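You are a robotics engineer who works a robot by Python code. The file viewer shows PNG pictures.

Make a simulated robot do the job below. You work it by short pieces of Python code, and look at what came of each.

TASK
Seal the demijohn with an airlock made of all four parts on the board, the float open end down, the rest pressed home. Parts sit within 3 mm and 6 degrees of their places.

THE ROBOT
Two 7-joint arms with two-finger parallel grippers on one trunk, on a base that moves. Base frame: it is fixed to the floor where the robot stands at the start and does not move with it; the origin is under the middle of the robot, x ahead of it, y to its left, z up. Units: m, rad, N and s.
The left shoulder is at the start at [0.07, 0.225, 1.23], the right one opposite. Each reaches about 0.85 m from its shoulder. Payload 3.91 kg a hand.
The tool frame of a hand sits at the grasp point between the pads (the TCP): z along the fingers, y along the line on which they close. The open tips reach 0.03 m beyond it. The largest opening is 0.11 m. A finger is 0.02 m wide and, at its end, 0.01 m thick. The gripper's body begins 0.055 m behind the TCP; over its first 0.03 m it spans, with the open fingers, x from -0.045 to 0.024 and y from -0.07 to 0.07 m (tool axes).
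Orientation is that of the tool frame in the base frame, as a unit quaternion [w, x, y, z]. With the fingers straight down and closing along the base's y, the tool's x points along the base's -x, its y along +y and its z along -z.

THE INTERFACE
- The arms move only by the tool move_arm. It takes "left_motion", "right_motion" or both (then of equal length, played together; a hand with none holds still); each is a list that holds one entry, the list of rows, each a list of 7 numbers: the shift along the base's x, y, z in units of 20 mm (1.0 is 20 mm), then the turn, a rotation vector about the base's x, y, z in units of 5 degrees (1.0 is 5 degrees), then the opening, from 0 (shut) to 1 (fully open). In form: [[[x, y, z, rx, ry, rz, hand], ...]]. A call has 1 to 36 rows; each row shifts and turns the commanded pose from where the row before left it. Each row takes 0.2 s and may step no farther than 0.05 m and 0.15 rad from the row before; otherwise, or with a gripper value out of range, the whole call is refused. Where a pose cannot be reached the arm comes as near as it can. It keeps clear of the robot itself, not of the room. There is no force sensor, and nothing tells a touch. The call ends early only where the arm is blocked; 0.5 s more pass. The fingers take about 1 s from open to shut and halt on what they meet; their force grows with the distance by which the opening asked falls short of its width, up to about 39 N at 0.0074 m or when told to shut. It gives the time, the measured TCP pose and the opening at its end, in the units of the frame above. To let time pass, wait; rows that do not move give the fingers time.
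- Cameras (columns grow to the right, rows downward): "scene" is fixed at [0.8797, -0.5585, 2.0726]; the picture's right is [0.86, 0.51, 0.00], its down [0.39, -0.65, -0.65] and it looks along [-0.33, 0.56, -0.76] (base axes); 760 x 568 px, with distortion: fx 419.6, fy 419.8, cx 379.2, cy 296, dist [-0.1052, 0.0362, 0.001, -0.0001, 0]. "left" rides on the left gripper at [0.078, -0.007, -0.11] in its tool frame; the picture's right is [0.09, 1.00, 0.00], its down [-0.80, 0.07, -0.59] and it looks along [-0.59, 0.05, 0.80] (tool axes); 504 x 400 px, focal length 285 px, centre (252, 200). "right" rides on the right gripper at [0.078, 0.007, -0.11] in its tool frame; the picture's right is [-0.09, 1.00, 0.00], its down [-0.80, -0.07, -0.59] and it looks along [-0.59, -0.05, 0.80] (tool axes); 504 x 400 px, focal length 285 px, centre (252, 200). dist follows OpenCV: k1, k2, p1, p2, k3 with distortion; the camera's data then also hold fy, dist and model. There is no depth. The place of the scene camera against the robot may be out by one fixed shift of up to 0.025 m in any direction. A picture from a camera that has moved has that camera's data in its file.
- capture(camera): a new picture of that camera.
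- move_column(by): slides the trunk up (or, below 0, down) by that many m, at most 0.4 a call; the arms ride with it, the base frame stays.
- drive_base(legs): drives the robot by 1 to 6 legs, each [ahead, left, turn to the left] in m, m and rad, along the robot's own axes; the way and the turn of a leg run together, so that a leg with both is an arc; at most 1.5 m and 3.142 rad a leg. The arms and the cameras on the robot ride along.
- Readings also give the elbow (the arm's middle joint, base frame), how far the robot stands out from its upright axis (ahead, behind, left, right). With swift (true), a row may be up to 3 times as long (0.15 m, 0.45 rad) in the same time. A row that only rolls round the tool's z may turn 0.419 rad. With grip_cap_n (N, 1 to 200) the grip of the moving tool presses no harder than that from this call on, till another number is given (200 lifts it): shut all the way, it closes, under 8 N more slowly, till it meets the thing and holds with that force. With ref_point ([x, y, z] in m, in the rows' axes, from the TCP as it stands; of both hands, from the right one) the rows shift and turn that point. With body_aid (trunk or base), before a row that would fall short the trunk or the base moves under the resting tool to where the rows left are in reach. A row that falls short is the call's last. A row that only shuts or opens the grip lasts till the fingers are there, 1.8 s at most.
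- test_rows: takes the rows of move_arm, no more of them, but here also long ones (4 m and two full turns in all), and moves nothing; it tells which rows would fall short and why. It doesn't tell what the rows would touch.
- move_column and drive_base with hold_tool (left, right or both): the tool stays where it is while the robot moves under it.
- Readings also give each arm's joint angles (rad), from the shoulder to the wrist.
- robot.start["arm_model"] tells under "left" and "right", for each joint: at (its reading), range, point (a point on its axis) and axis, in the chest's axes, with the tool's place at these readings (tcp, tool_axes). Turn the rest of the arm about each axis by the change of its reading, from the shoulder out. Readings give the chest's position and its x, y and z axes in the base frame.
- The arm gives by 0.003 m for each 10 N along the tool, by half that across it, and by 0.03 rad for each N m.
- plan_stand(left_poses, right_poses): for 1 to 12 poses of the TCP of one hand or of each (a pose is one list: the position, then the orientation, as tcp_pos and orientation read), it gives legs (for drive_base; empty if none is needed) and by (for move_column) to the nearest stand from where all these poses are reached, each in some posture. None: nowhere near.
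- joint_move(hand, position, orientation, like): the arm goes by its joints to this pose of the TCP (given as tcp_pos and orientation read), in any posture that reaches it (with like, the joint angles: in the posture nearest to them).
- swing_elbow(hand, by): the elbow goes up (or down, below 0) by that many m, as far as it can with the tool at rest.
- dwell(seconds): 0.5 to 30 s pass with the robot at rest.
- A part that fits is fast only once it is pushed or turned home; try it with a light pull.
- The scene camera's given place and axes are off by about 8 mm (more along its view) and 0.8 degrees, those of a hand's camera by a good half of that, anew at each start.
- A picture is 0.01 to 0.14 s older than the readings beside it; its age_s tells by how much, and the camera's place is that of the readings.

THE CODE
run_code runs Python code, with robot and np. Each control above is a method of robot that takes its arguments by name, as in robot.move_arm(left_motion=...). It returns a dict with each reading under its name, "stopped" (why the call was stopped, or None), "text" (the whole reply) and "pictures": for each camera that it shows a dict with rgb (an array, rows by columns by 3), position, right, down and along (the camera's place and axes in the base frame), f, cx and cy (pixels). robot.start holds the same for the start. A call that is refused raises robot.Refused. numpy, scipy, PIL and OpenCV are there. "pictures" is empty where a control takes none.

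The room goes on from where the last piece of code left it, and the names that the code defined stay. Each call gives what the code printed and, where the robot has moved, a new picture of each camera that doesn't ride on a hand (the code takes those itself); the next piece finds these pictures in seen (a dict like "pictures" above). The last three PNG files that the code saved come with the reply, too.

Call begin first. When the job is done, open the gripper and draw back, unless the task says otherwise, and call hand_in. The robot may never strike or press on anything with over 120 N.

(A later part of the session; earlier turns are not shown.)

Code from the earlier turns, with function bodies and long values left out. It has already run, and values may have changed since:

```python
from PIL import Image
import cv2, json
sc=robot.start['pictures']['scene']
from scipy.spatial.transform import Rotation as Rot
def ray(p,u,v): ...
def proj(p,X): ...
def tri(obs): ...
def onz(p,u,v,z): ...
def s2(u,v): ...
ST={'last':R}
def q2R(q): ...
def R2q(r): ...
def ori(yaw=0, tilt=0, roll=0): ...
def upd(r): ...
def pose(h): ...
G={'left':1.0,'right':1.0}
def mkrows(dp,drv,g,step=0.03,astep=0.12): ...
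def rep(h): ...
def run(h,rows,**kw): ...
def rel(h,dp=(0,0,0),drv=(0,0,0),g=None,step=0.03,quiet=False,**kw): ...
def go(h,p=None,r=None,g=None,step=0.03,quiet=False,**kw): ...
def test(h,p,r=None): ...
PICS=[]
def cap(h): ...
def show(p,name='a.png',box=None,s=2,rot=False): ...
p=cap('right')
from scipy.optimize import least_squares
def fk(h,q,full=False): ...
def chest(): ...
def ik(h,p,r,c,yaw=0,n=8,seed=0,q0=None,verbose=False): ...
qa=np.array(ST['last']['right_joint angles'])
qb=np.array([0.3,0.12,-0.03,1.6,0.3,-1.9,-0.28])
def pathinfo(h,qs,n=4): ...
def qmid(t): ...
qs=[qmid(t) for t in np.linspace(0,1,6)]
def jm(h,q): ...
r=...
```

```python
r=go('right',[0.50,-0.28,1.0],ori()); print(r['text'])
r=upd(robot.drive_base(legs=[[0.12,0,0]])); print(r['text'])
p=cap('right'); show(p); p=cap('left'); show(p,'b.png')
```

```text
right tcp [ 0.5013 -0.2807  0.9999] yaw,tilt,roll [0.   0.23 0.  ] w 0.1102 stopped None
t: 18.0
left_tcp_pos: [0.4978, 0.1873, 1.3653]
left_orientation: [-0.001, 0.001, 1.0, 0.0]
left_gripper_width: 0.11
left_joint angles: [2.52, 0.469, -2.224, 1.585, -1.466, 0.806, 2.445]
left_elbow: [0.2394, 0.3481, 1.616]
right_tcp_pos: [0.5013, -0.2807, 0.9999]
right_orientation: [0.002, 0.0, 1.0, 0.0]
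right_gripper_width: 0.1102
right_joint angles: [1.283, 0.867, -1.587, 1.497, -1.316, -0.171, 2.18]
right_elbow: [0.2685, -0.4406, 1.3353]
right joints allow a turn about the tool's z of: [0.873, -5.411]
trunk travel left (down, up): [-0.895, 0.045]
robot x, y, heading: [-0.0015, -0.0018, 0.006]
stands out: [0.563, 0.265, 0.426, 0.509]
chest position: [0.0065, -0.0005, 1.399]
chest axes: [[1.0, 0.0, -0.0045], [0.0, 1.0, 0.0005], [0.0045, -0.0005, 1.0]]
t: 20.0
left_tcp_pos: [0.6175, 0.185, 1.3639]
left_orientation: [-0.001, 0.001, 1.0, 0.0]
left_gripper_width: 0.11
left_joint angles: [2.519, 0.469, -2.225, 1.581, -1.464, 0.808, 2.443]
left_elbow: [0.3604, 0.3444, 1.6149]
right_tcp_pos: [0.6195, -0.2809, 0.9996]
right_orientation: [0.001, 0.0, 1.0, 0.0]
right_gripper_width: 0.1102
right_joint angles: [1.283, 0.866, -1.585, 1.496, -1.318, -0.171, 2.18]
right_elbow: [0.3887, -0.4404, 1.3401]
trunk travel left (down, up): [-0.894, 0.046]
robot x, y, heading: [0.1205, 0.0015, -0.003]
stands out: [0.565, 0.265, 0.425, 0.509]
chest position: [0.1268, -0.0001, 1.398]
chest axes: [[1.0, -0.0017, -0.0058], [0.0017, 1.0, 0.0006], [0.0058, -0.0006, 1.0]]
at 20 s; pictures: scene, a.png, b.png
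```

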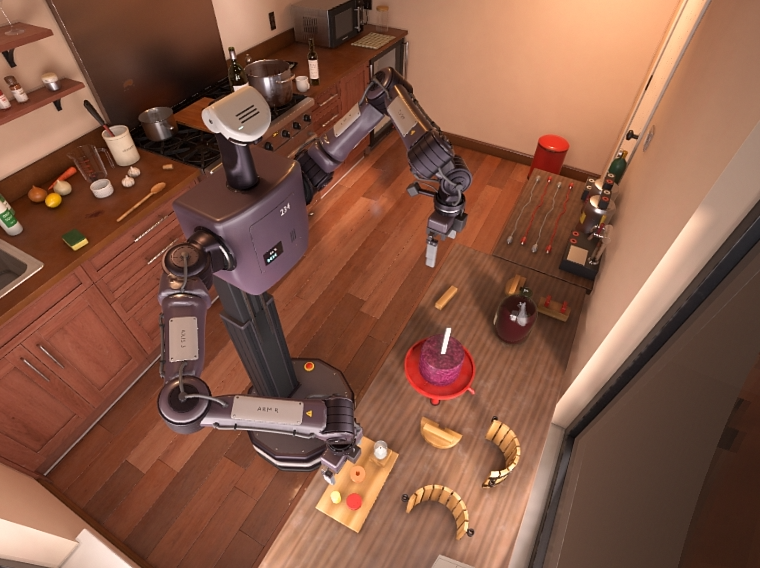

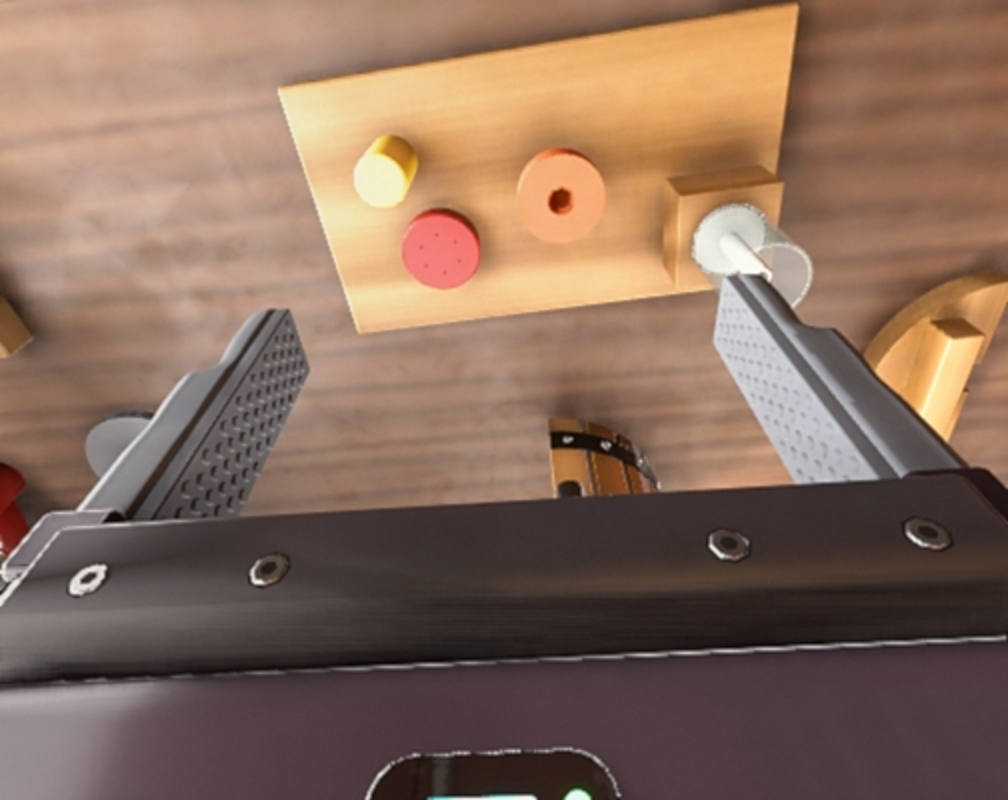

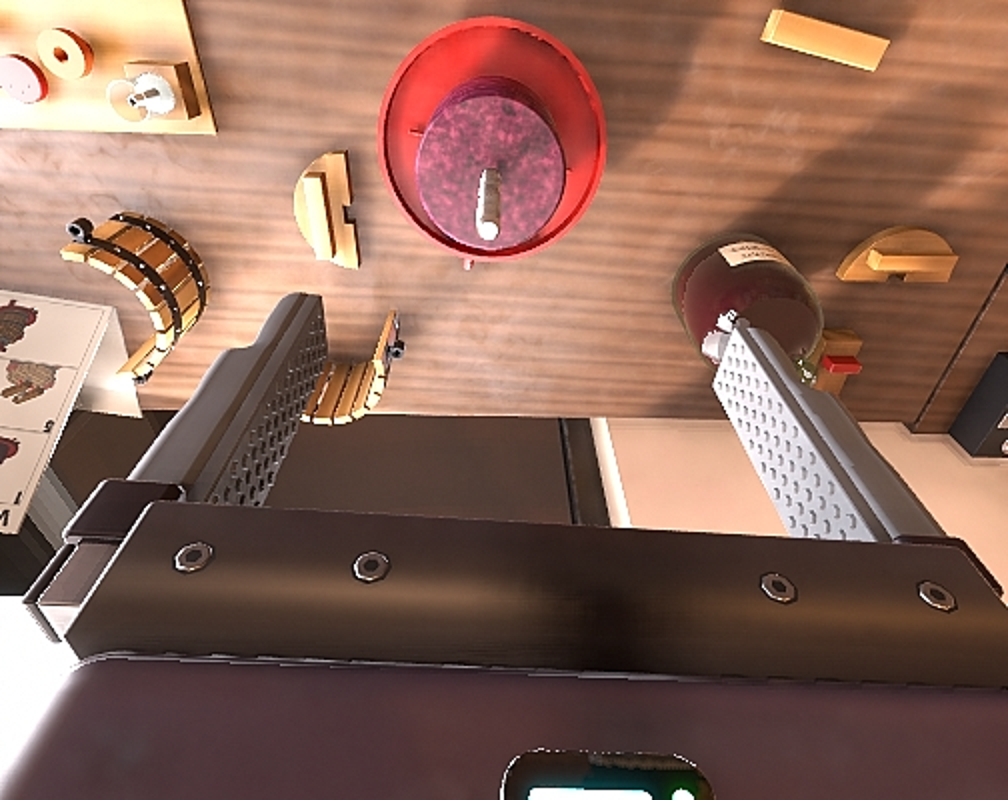

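```python
CAL=[PICS[-2]]
def view(tgt,yaw,z,back=0.03,tilt=0,h='right'):
    d=Rot.from_euler('z',yaw,degrees=True).apply([1,0,0])
    p=np.array([tgt[0],tgt[1],z])-d*back
    r=go(h,p,ori(yaw,tilt))
    if 'out of reach' in r['text']: print('SHORT',[l for l in r['text'].split('\n') if 'reach' in l])
    return cap(h)
T=(0.635,-0.265)
for yaw,z,back in [(0,0.955,0.04),(-40,0.96,0.04),(45,0.96,0.04),(90,0.96,0.05),(135,0.97,0.05),(180,0.96,0.04)]:
    CAL.append(view(T,yaw,z,back))
def mosaic(ps,name='a.png',cols=3,h=260,s=1):
    ims=[p['rgb'][:h] for p in ps]
    while len(ims)%cols: ims.append(np.zeros_like(ims[0]))
    M=np.vstack([np.hstack(ims[i:i+cols]) for i in range(0,len(ims),cols)])
    Image.fromarray(M).resize((int(M.shape[1]*s),int(M.shape[0]*s)),Image.BICUBIC).save(name)
mosaic(CAL[1:],cols=2,s=1.5)
```

```text
right tcp [ 0.5931 -0.2637  0.9564] yaw,tilt,roll [-0.11  0.23 -0.11] w 0.1102 stopped None
right tcp [ 0.604  -0.239   0.9581] yaw,tilt,roll [-39.99  -0.28  -0.23] w 0.1102 stopped None
right tcp [ 0.6079 -0.2932  0.9597] yaw,tilt,roll [45.03  0.04  0.11] w 0.1102 stopped None
right tcp [ 0.6333 -0.3164  0.9601] yaw,tilt,roll [90.    0.32  0.16] w 0.1102 stopped None
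right tcp [ 0.6728 -0.2998  0.9715] yaw,tilt,roll [135.08  -0.36  -0.03] w 0.1102 stopped None
right tcp [ 0.6746 -0.2639  0.9605] yaw,tilt,roll [180.     0.23   0.11] w 0.1102 stopped None
at 31 s; pictures: scene, a.png
```

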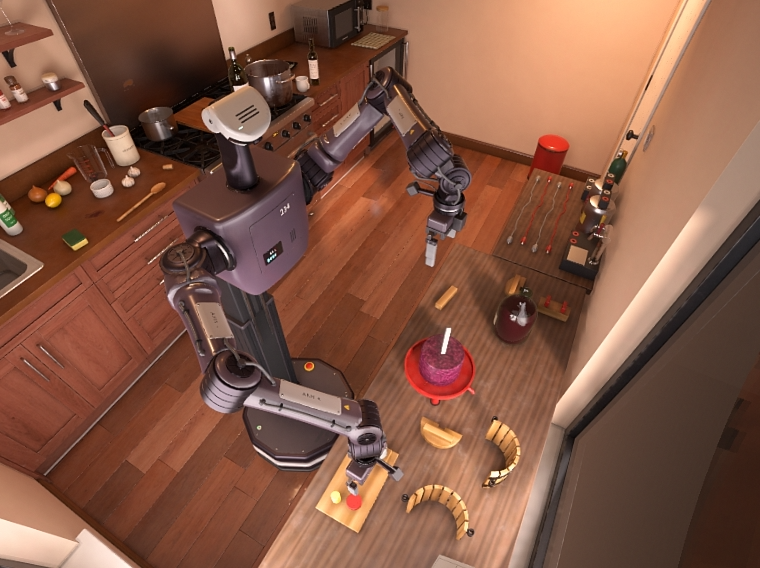

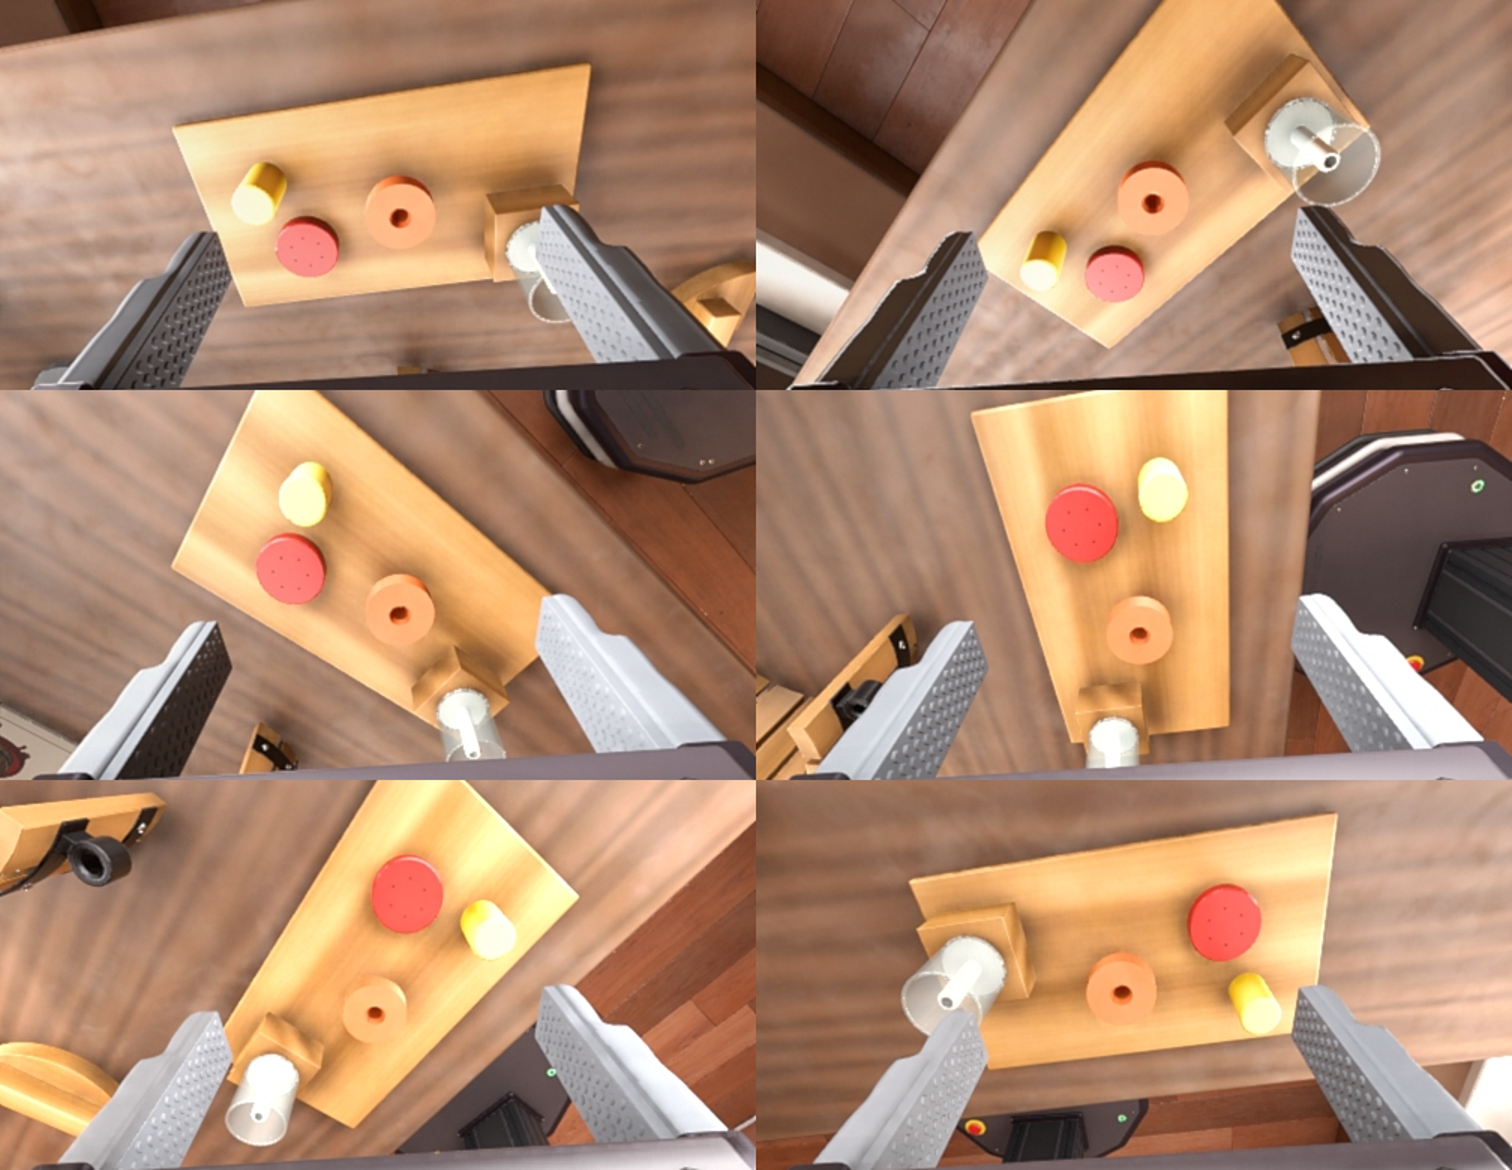

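```python
for p in CAL:
    Rm=p['R'].as_matrix(); print(Rm.T@(p['position']-p['tcp']),Rm.T@p['along'],Rm.T@p['right'])
CP={};CR={};LOG={'left':[],'right':[]}
def resync(h,p=None,r=None):
    a,b=pose(h); CP[h]=a if p is None else np.array(p,float); CR[h]=b if r is None else r; LOG[h]=[]
resync('right',None,ori(180)); resync('left')
def rel(h,dp=(0,0,0),drv=(0,0,0),g=None,step=0.03,quiet=False,extra=0,**kw):
    if g is not None: G[h]=g
    rows=mkrows(np.array(dp,float),np.array(drv,float),G[h],step)+[[0,0,0,0,0,0,float(G[h])]]*extra
    r=run(h,rows,**kw)
    CP[h]=CP[h]+np.array(dp,float); CR[h]=Rot.from_rotvec(drv)*CR[h]
    a,b=pose(h); e=np.r_[(a-CP[h])*1000,np.degrees((b*CR[h].inv()).as_rotvec())]
    LOG[h].append(e)
    for l in r['text'].split('\n'):
        if 'reach' in l or 'block' in l or 'short' in l or 'back' in l: print('!!',l)
    if not quiet: print(h,'cmd',CP[h],'err mm,deg',e.round(1),'w',r[h+'_gripper_width'],r['stopped'] or '')
    return r
def go(h,p=None,r=None,g=None,step=0.03,quiet=False,**kw):
    dp=np.zeros(3) if p is None else np.array(p)-CP[h]
    drv=np.zeros(3) if r is None else (r*CR[h].inv()).as_rotvec()
    return rel(h,dp,drv,g,step,quiet,**kw)
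def cap(h):
    r=robot.capture(camera=h); p=r['pictures'][h]
    if h!='scene':
        p['tcp'],p['R']=pose(h); p['h']=h; p['cp']=CP[h].copy(); p['cr']=CR[h]; p['q']=ST['last'][h+'_joint angles']; p['w']=ST['last'][h+'_gripper_width']
    p['id']=len(PICS); PICS.append(p); return p
C2=[]
T=(0.635,-0.275)
for yaw,z,back,tilt in [(180,0.95,0.01,0),(135,0.95,0.02,0),(90,0.95,0.04,0),(45,0.95,0.03,0),(0,0.95,0.02,0),(-40,0.95,0.02,0),(0,0.93,0.06,20),(0,0.89,0.09,40),(30,0.89,0.09,35)]:
    C2.append(view(T,yaw,z,back,tilt))
mosaic(C2[:6],cols=2,s=1.5); mosaic(C2[6:],'b.png',cols=2,s=1.5)
```

```text
[ 0.0774  0.008  -0.1102] [-0.5907 -0.0536  0.8051] [-0.0883  0.9961  0.0016]
[ 0.0774  0.0069 -0.1106] [-0.5895 -0.0524  0.8061] [-0.0871  0.9962  0.0011]
[ 0.0766  0.0079 -0.1112] [-0.5903 -0.0514  0.8055] [-0.0895  0.996  -0.0021]
[ 0.0784  0.0039 -0.1106] [-0.5907 -0.0504  0.8053] [-0.0874  0.9962 -0.0018]
[ 0.0789  0.0052 -0.1116] [-0.5906 -0.0533  0.8052] [-0.0902  0.9959 -0.0003]
[ 0.0783  0.0076 -0.1103] [-0.5933 -0.0506  0.8034] [-0.0872  0.9962 -0.0017]
[ 0.0785  0.0066 -0.1094] [-0.5909 -0.0517  0.8052] [-0.0885  0.996  -0.0011]
right cmd [ 0.645 -0.275  0.95 ] err mm,deg [-1.2 -0.6 -2.  -0.1  0.2 -0.1] w 0.1102 
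right cmd [ 0.6491 -0.2891  0.95  ] err mm,deg [-1.3 -0.7 -1.2  0.3 -0.1 -0.2] w 0.1102 
right cmd [ 0.635 -0.315  0.95 ] err mm,deg [-0.3 -1.7 -1.3  0.   0.  -0.2] w 0.1102 
right cmd [ 0.6138 -0.2962  0.95  ] err mm,deg [-1.1 -1.5 -2.2  0.2  0.1 -0.1] w 0.1102 
right cmd [ 0.615 -0.275  0.95 ] err mm,deg [ 0.1 -0.2 -2.3  0.1  0.2  0. ] w 0.1102 
right cmd [ 0.6197 -0.2621  0.95  ] err mm,deg [-0.9 -1.8 -2.   0.1 -0.  -0.3] w 0.1102 
right cmd [ 0.575 -0.275  0.93 ] err mm,deg [-1.  -1.1 -0.2  0.2 -0.  -0.3] w 0.1102 
right cmd [ 0.545 -0.275  0.89 ] err mm,deg [-2.1 -0.7 -1.8 -0.1  0.2  0.2] w 0.1102 
right cmd [ 0.5571 -0.32    0.89  ] err mm,deg [ 0.8 -0.7 -1.2  0.3 -0.1 -0. ] w 0.1102
at 46 s; pictures: scene, a.png, b.png
```

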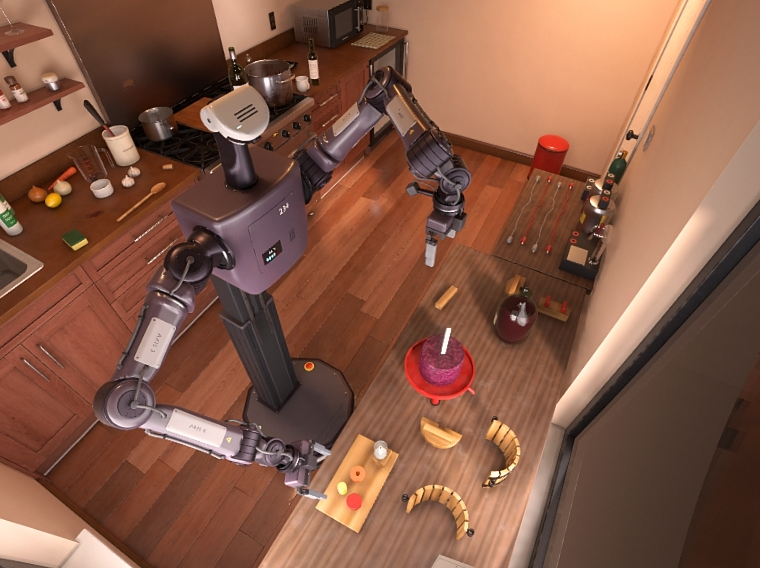

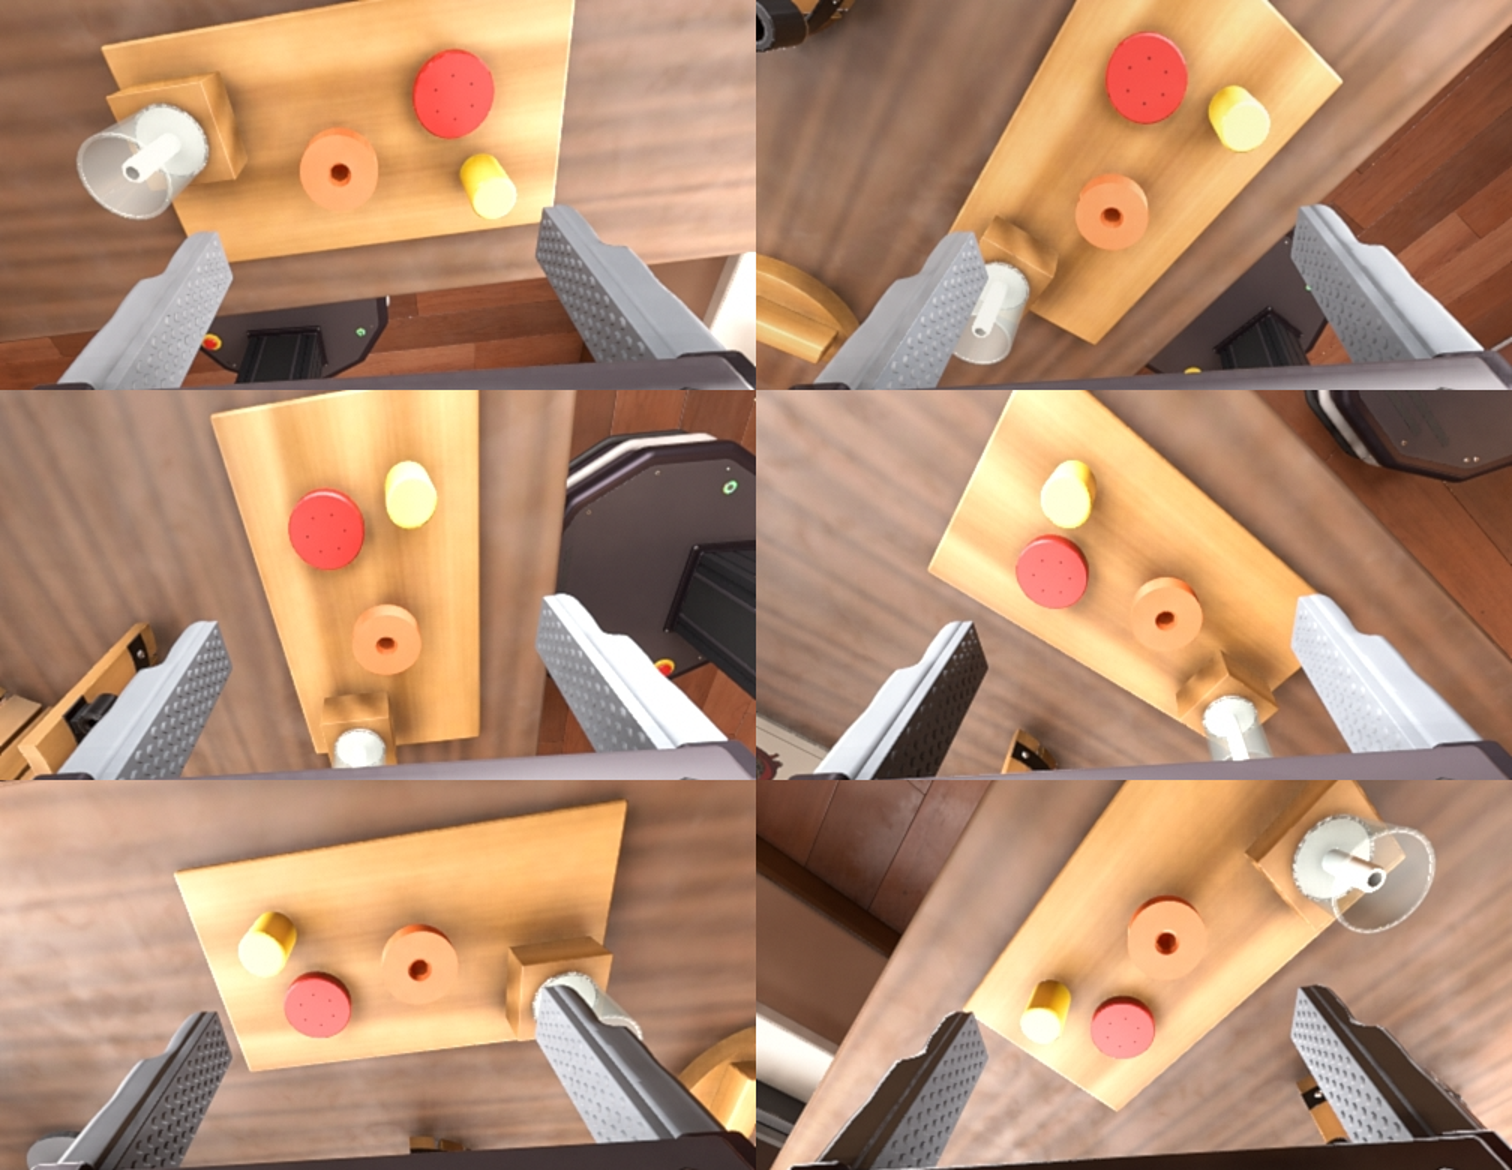

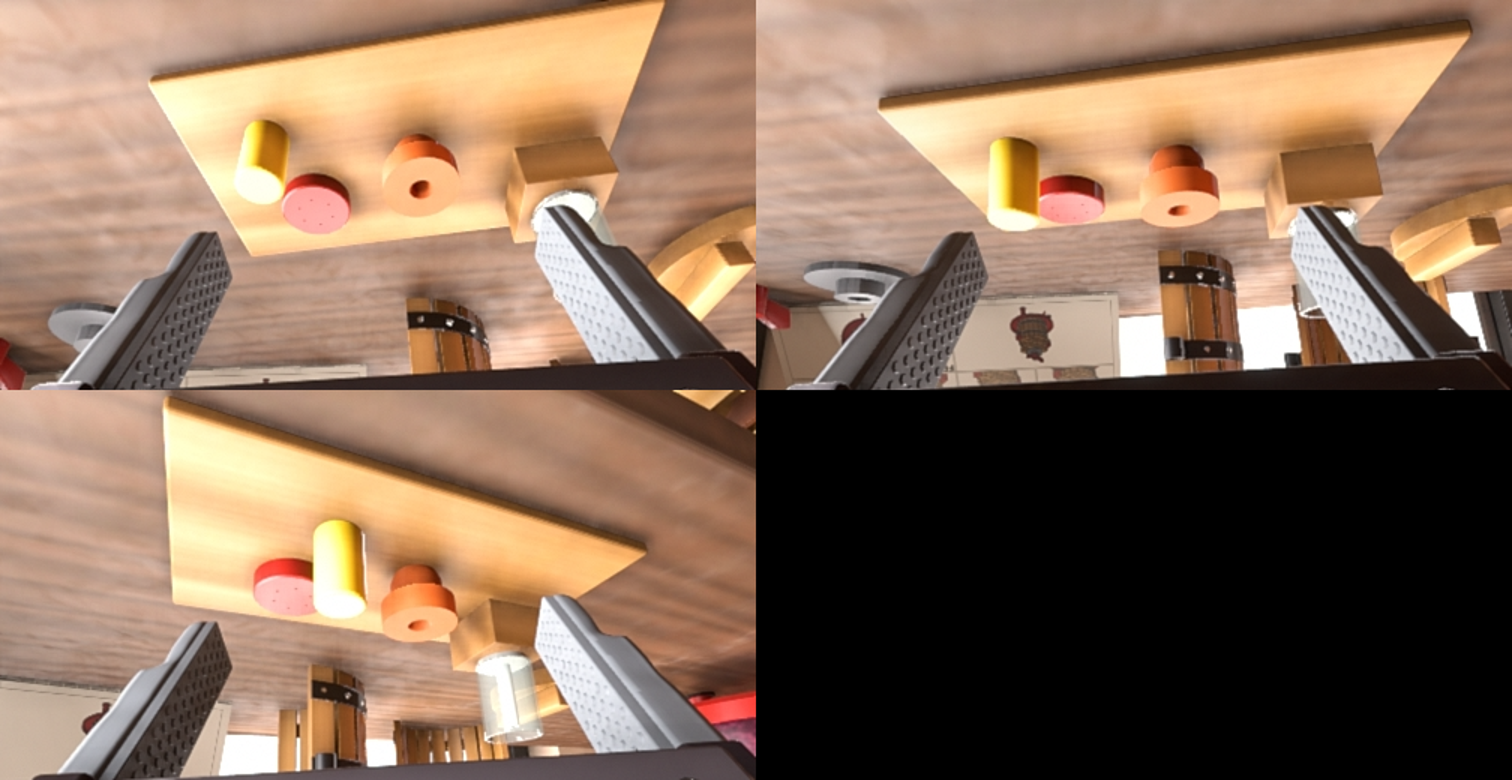

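```python
off=np.mean(LOG['right'],0); print(off,np.std(LOG['right'],0))
CP['right']=CP['right']+off[:3]/1000; LOG['right']=[]
for p in C2: p['cp']=p['cp']+off[:3]/1000
def nomcam(h):
    s=1 if h=='right' else -1
    al=np.array([-0.5908,-0.0519*s,0.8052]); ri=np.array([-0.0880*s,0.9961,0.0]); al/=np.linalg.norm(al); ri-=al*(ri@al); ri/=np.linalg.norm(ri)
    return np.array([0.078,0.007*s,-0.11]),np.stack([ri,np.cross(al,ri),al],1)
HE={'right':np.zeros(7),'left':np.zeros(7)}
def camof(p,he=None,d=None):
    h=p['h']; he=HE[h] if he is None else he
    t,M=nomcam(h); t=t+he[:3]; M=Rot.from_rotvec(he[3:6]).as_matrix()@M
    P=p['cp']; Rm=p['cr'].as_matrix()
    d=p.get('d') if d is None else d
    if d is not None: P=P+d[:3]; Rm=Rot.from_rotvec(d[3:]).as_matrix()@Rm
    W=Rm@M
    return dict(position=P+Rm@t,right=W[:,0],down=W[:,1],along=W[:,2],f=285.3*(1+he[6]),cx=252.,cy=200.)
raw=[dict(B=(103,47),tube=(133,172),cap=(455,97),bung=(340,173)),
dict(D=(1342,80),A=(1096,343),cap=(1147,81),bung=(1111,215),tube=(980,330)),
dict(C=(212,414),A=(479,736),cap=(327,533),bung=(386,644)),
dict(C=(929,569),cap=(1051,575),bung=(1165,619)),
dict(D=(175,874),A=(626,802),C=(250,1071),cap=(317,1008),bung=(420,970)),
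dict(C=(1116,1110),cap=(1122,1030),bung=(1166,942),tube=(1375,878)),
dict(D=(149,82),C=(251,256),cap=(316,209),bung=(420,189)),
dict(D=(880,108),A=(1472,32),bung=(1181,210),cap=(1072,208)),
dict(D=(164,408),A=(647,553),C=(173,603),bung=(418,624))]
OBS=[]
for i,o in enumerate(raw):
    for k,(u,v) in o.items():
        if k!='B': OBS.append((i,k,(u%756)/1.5,(v%390)/1.5))
names=sorted({o[1] for o in OBS})
X0=np.array([tri([(camof(C2[i]),u,v) for i,k,u,v in OBS if k==n])[0] for n in names])
def res(x):
    he=x[:7]; X=x[7:].reshape(-1,3); r=[]
    for i,k,u,v in OBS: r+=list(proj(camof(C2[i],he),X[names.index(k)])[0]-(u,v))
    return np.r_[r,he[:3]/0.005*.5,he[3:6]/0.01*.5,he[6]/0.005*.5]
x0=np.r_[np.zeros(7),X0.ravel()]; print('before',np.std(res(x0)))
s=least_squares(res,x0,x_scale=0.001); print('after',np.std(s.fun),s.x[:7]); print(dict(zip(names,s.x[7:].reshape(-1,3))))
print(np.sqrt(np.diag(np.linalg.inv(s.jac.T@s.jac)))[:7]*0.5)
HE['right']=s.x[:7]; PT=dict(zip(names,s.x[7:].reshape(-1,3)))
for o,r_ in zip(OBS,s.fun[:-7].reshape(-1,2)): print(o[:2],r_.round(1),end='; ')
```

```text
[-0.774  -0.9889 -1.5778  0.1149  0.052  -0.1119] [0.8181 0.5168 0.6303 0.1462 0.138  0.1612]
before 1.0459527607317618
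after 0.8086043413486302 [-0.0038 -0.0033  0.0058 -0.003   0.0023 -0.0191  0.0074]
{'A': array([ 0.5638, -0.1431,  0.7861]), 'C': array([ 0.7171, -0.3793,  0.7875]), 'D': array([ 0.5818, -0.3895,  0.7851]), 'bung': array([ 0.635 , -0.2539,  0.8179]), 'cap': array([ 0.665 , -0.3189,  0.7979]), 'tube': array([ 0.6591, -0.1678,  0.8645])}
[0.0011 0.0008 0.0021 0.0024 0.0023 0.004  0.0035]
(0, 'tube') [ 0.6 -0.5]; (0, 'cap') [-0.   1.3]; (0, 'bung') [0.5 0.6]; (1, 'D') [-0.6 -0.4]; (1, 'A') [-0.5  0.8]; (1, 'cap') [ 0.1 -0.1]; (1, 'bung') [0.7 0.6]; (1, 'tube') [0.2 0.6]; (2, 'C') [-0.5  0.2]; (2, 'A') [-0.9 -0.6]; (2, 'cap') [-1.  -0.7]; (2, 'bung') [-0.8 -0. ]; (3, 'C') [-0.4 -0.4]; (3, 'cap') [1. 0.]; (3, 'bung') [0.3 0.2]; (4, 'D') [ 0.6 -1. ]; (4, 'A') [ 1.  -1.7]; (4, 'C') [ 0.3 -1.2]; (4, 'cap') [ 1.1 -0.4]; (4, 'bung') [ 0.4 -1.2]; (5, 'C') [-0.3  1. ]; (5, 'cap') [0.6 1.2]; (5, 'bung') [1.2 1.2]; (5, 'tube') [ 0.4 -0. ]; (6, 'D') [0.7 0.4]; (6, 'C') [ 0.3 -0.1]; (6, 'cap') [0.6 1.3]; (6, 'bung') [1.  0.5]; (7, 'D') [-1.6 -0.7]; (7, 'A') [-0.8 -1. ]; (7, 'bung') [-1.  -1.8]; (7, 'cap') [-1.3 -1.2]; (8, 'D') [-0.1  1. ]; (8, 'A') [-1.4  1.7]; (8, 'C') [0.5 0.1]; (8, 'bung') [-0.5  0.9];
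at 46 s; pictures: none, as the robot has not moved
```

```python
from scipy.ndimage import map_coordinates, gaussian_filter
def circ(c,r,n=48,ax=None,a0=0,a1=360):
    a=np.radians(np.linspace(a0,a1,n,endpoint=(a1-a0)<360)); P=np.stack([np.cos(a),np.sin(a),0*a],1)*r
    if ax is not None: P=ax.apply(P)
    return np.array(c)+P
def overlay(p,curves,box=None,s=4,cam=None,cols=None,rot=False):
    cam=camof(p) if cam is None else cam
    if box is None:
        U=np.vstack([proj(cam,c) for c in curves]); m=(U.min(0)+U.max(0))/2; hw=(U.max(0)-U.min(0)).max()/2+12
        box=(int(m[0]-hw),int(m[1]-hw),int(m[0]-hw)+int(2*hw),int(m[1]-hw)+int(2*hw))
    im=Image.fromarray(p['rgb']).crop(box); 
    if s>20: s=s/im.width
    im=np.array(im.resize((int(round(im.width*s)),int(round(im.height*s))),Image.BICUBIC))
    for j,c in enumerate(curves):
        U=(proj(cam,c)-box[:2])*s
        for u in U: cv2.circle(im,(int(u[0]),int(u[1])),1,(cols or [(0,0,255),(0,200,0),(0,200,255),(255,0,255)])[j%len(cols or [0]*4)],-1)
    return im[::-1,::-1].copy() if rot else im
def tile(ims,name='a.png',cols=3):
    H=max(i.shape[0] for i in ims);W=max(i.shape[1] for i in ims)
    ims=[np.pad(i,((0,H-i.shape[0]),(0,W-i.shape[1]),(0,0))) for i in ims]
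    while len(ims)%cols: ims.append(np.zeros_like(ims[0]))
    Image.fromarray(np.vstack([np.hstack(ims[i:i+cols]) for i in range(0,len(ims),cols)])).save(name)
def zoom(p,box,s=6,grid=10):
    im=Image.fromarray(p['rgb']).crop(box); im=np.array(im.resize((int(im.width*s),int(im.height*s)),Image.BICUBIC))
    if grid:
        for u in range((box[0]//grid+1)*grid,box[2],grid):
            x=int((u-box[0])*s); cv2.line(im,(x,0),(x,8),(0,0,255),1); cv2.putText(im,str(u),(x-12,20),0,0.38,(0,0,255),1)
        for v in range((box[1]//grid+1)*grid,box[3],grid):
            y=int((v-box[1])*s); cv2.line(im,(0,y),(8,y),(0,0,255),1); cv2.putText(im,str(v),(10,y+4),0,0.38,(0,0,255),1)
    return im
# closer side views of body, float, bung
C3=[]
C3.append(view((0.66,-0.168),0,0.90,0.09,40))
C3.append(view((0.66,-0.168),0,0.95,0.03,10))
C3.append(view((0.66,-0.168),90,0.95,0.02,0))
C3.append(view((0.66,-0.168),180,0.95,0.02,0))
C3.append(view((0.66,-0.168),-35,0.95,0.02,0))
tile([zoom(p,(190,70,330,260),3.5,20) for p in C3])
tile([zoom(C2[7],(140,80,330,170),7)],'b.png',1)
```

```text
right cmd [ 0.57  -0.168  0.9  ] err mm,deg [0.7 0.5 0.7 0.2 0.  0.1] w 0.1102 
right cmd [ 0.63  -0.168  0.95 ] err mm,deg [ 0.5  1.4 -0.4 -0.   0.2  0.1] w 0.1102 
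right cmd [ 0.66  -0.188  0.95 ] err mm,deg [-0.2  1.3  0.   0.2  0.1  0. ] w 0.1102 
right cmd [ 0.68  -0.168  0.95 ] err mm,deg [-1.7  0.4  0.4 -0.2  0.2 -0.1] w 0.1102 
right cmd [ 0.6436 -0.1565  0.95  ] err mm,deg [-1.4 -0.2  0.8 -0.1  0.   0.1] w 0.1102
at 62 s; pictures: scene, a.png, b.png
```

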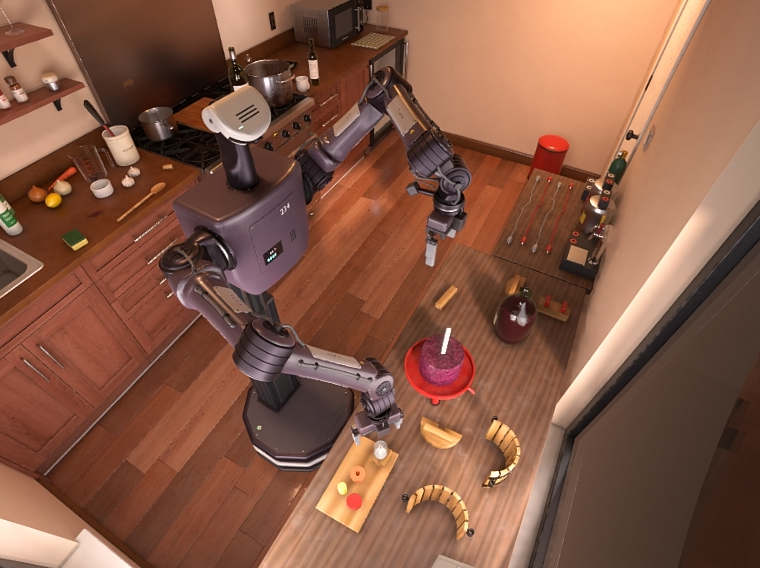

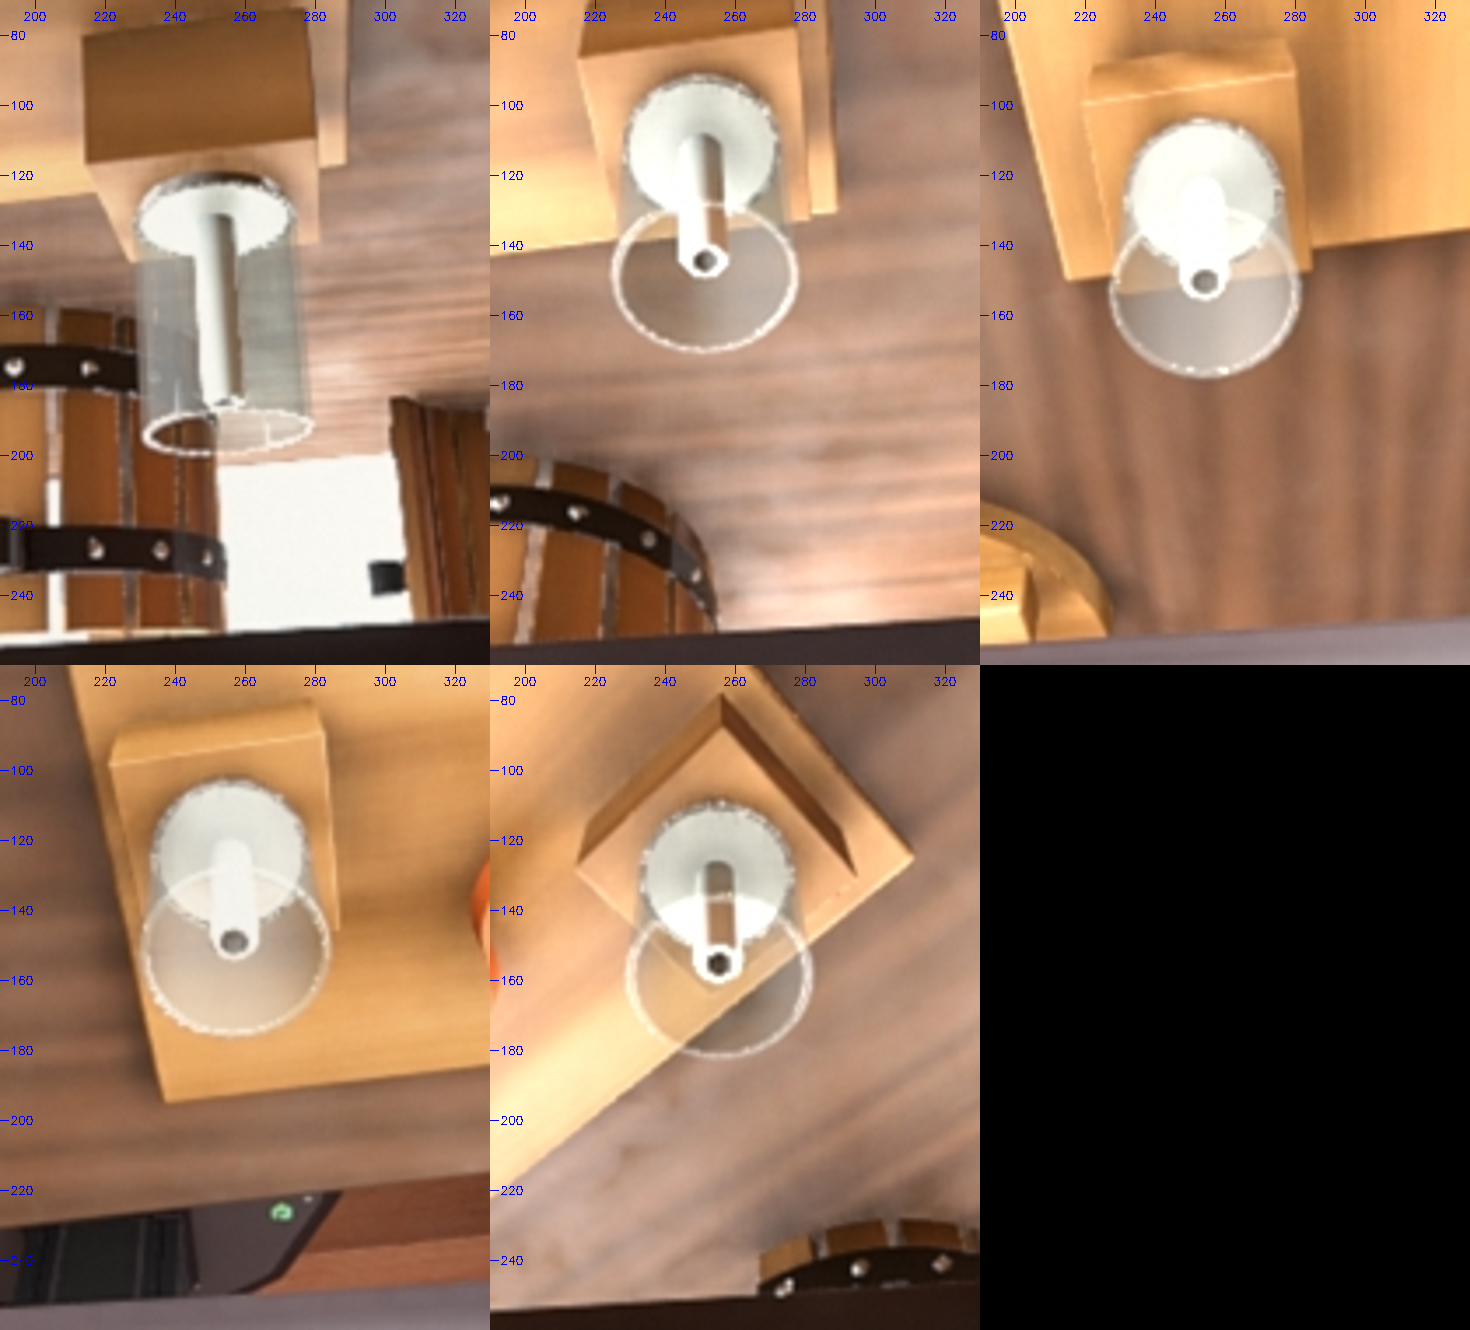

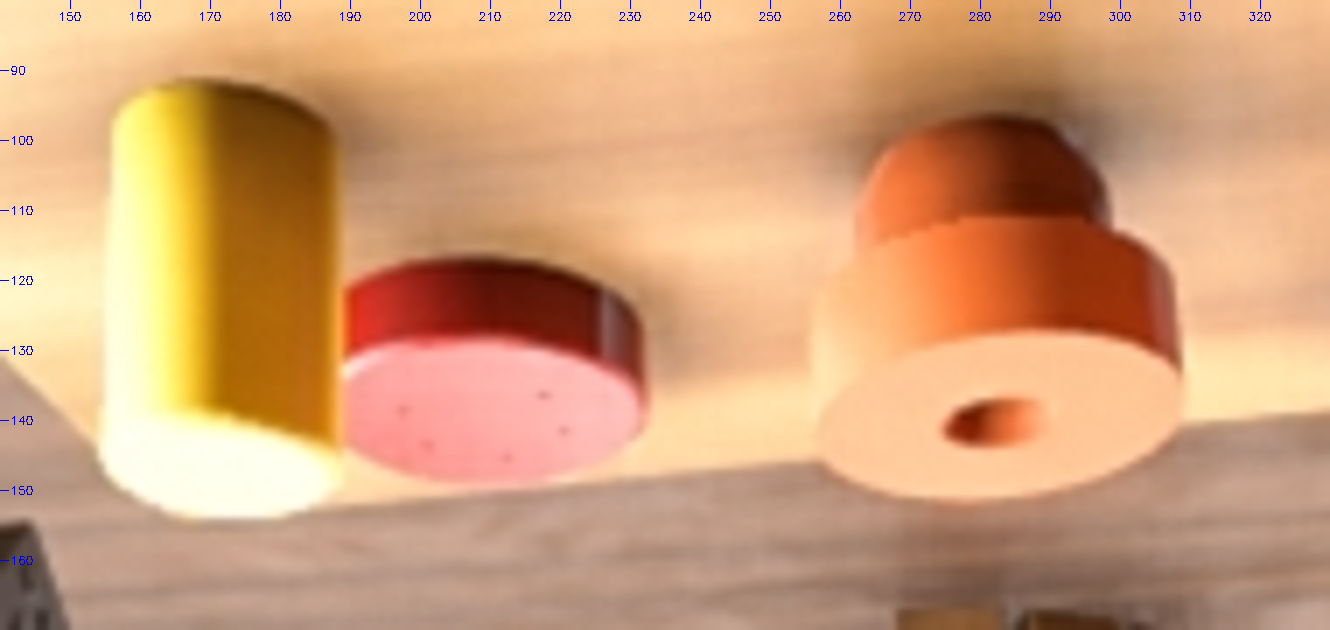

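```python
for i in (5,6,7,8):
    print(i,[proj(camof(C2[i]),[0.612,-0.343,z])[0].round(0) for z in (0.785,0.825)])
C4=[]
C4.append(view((0.63,-0.29),0,0.96,0.03,0))
C4.append(view((0.63,-0.29),90,0.95,0.03,0))
mosaic(C4,cols=1,s=2.5)
im=Image.fromarray(seen['scene']['rgb']).crop((305,425,410,540)).resize((630,690),Image.LANCZOS)
im0=Image.fromarray(sc['rgb']).crop((305,425,410,540)).resize((630,690),Image.LANCZOS)
tile([np.array(im0),np.array(im)],'b.png',2)
```

```text
5 [array([191., 143.]), array([183., 162.])]
6 [array([172.,  86.]), array([165., 118.])]
7 [array([165.,  93.]), array([163., 141.])]
8 [array([182.,  77.]), array([180., 127.])]
!! right hand out of reach, approached as far as the arm can: row 2 (row 2: joint 3, 7 at its end (1 is at the shoulder); short by 0.023 m and 0.105 rad)
right cmd [ 0.6  -0.29  0.96] err mm,deg [ 33.4 111.   -8.1  -0.1  -0.  -29.1] w 0.1102 
SHORT ['right hand out of reach, approached as far as the arm can: row 2 (row 2: joint 3, 7 at its end (1 is at the shoulder); short by 0.023 m and 0.105 rad)']
!! right hand out of reach, approached as far as the arm can: row 1 (row 1: joint 3, 7 at its end (1 is at the shoulder); short by 0.004 m and 0.105 rad)
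right cmd [ 0.63 -0.32  0.95] err mm,deg [   2.4  140.4    3.6   -0.1   -0.1 -119.2] w 0.1102 
SHORT ['right hand out of reach, approached as far as the arm can: row 1 (row 1: joint 3, 7 at its end (1 is at the shoulder); short by 0.004 m and 0.105 rad)']
at 64 s; pictures: scene, a.png, b.png
```

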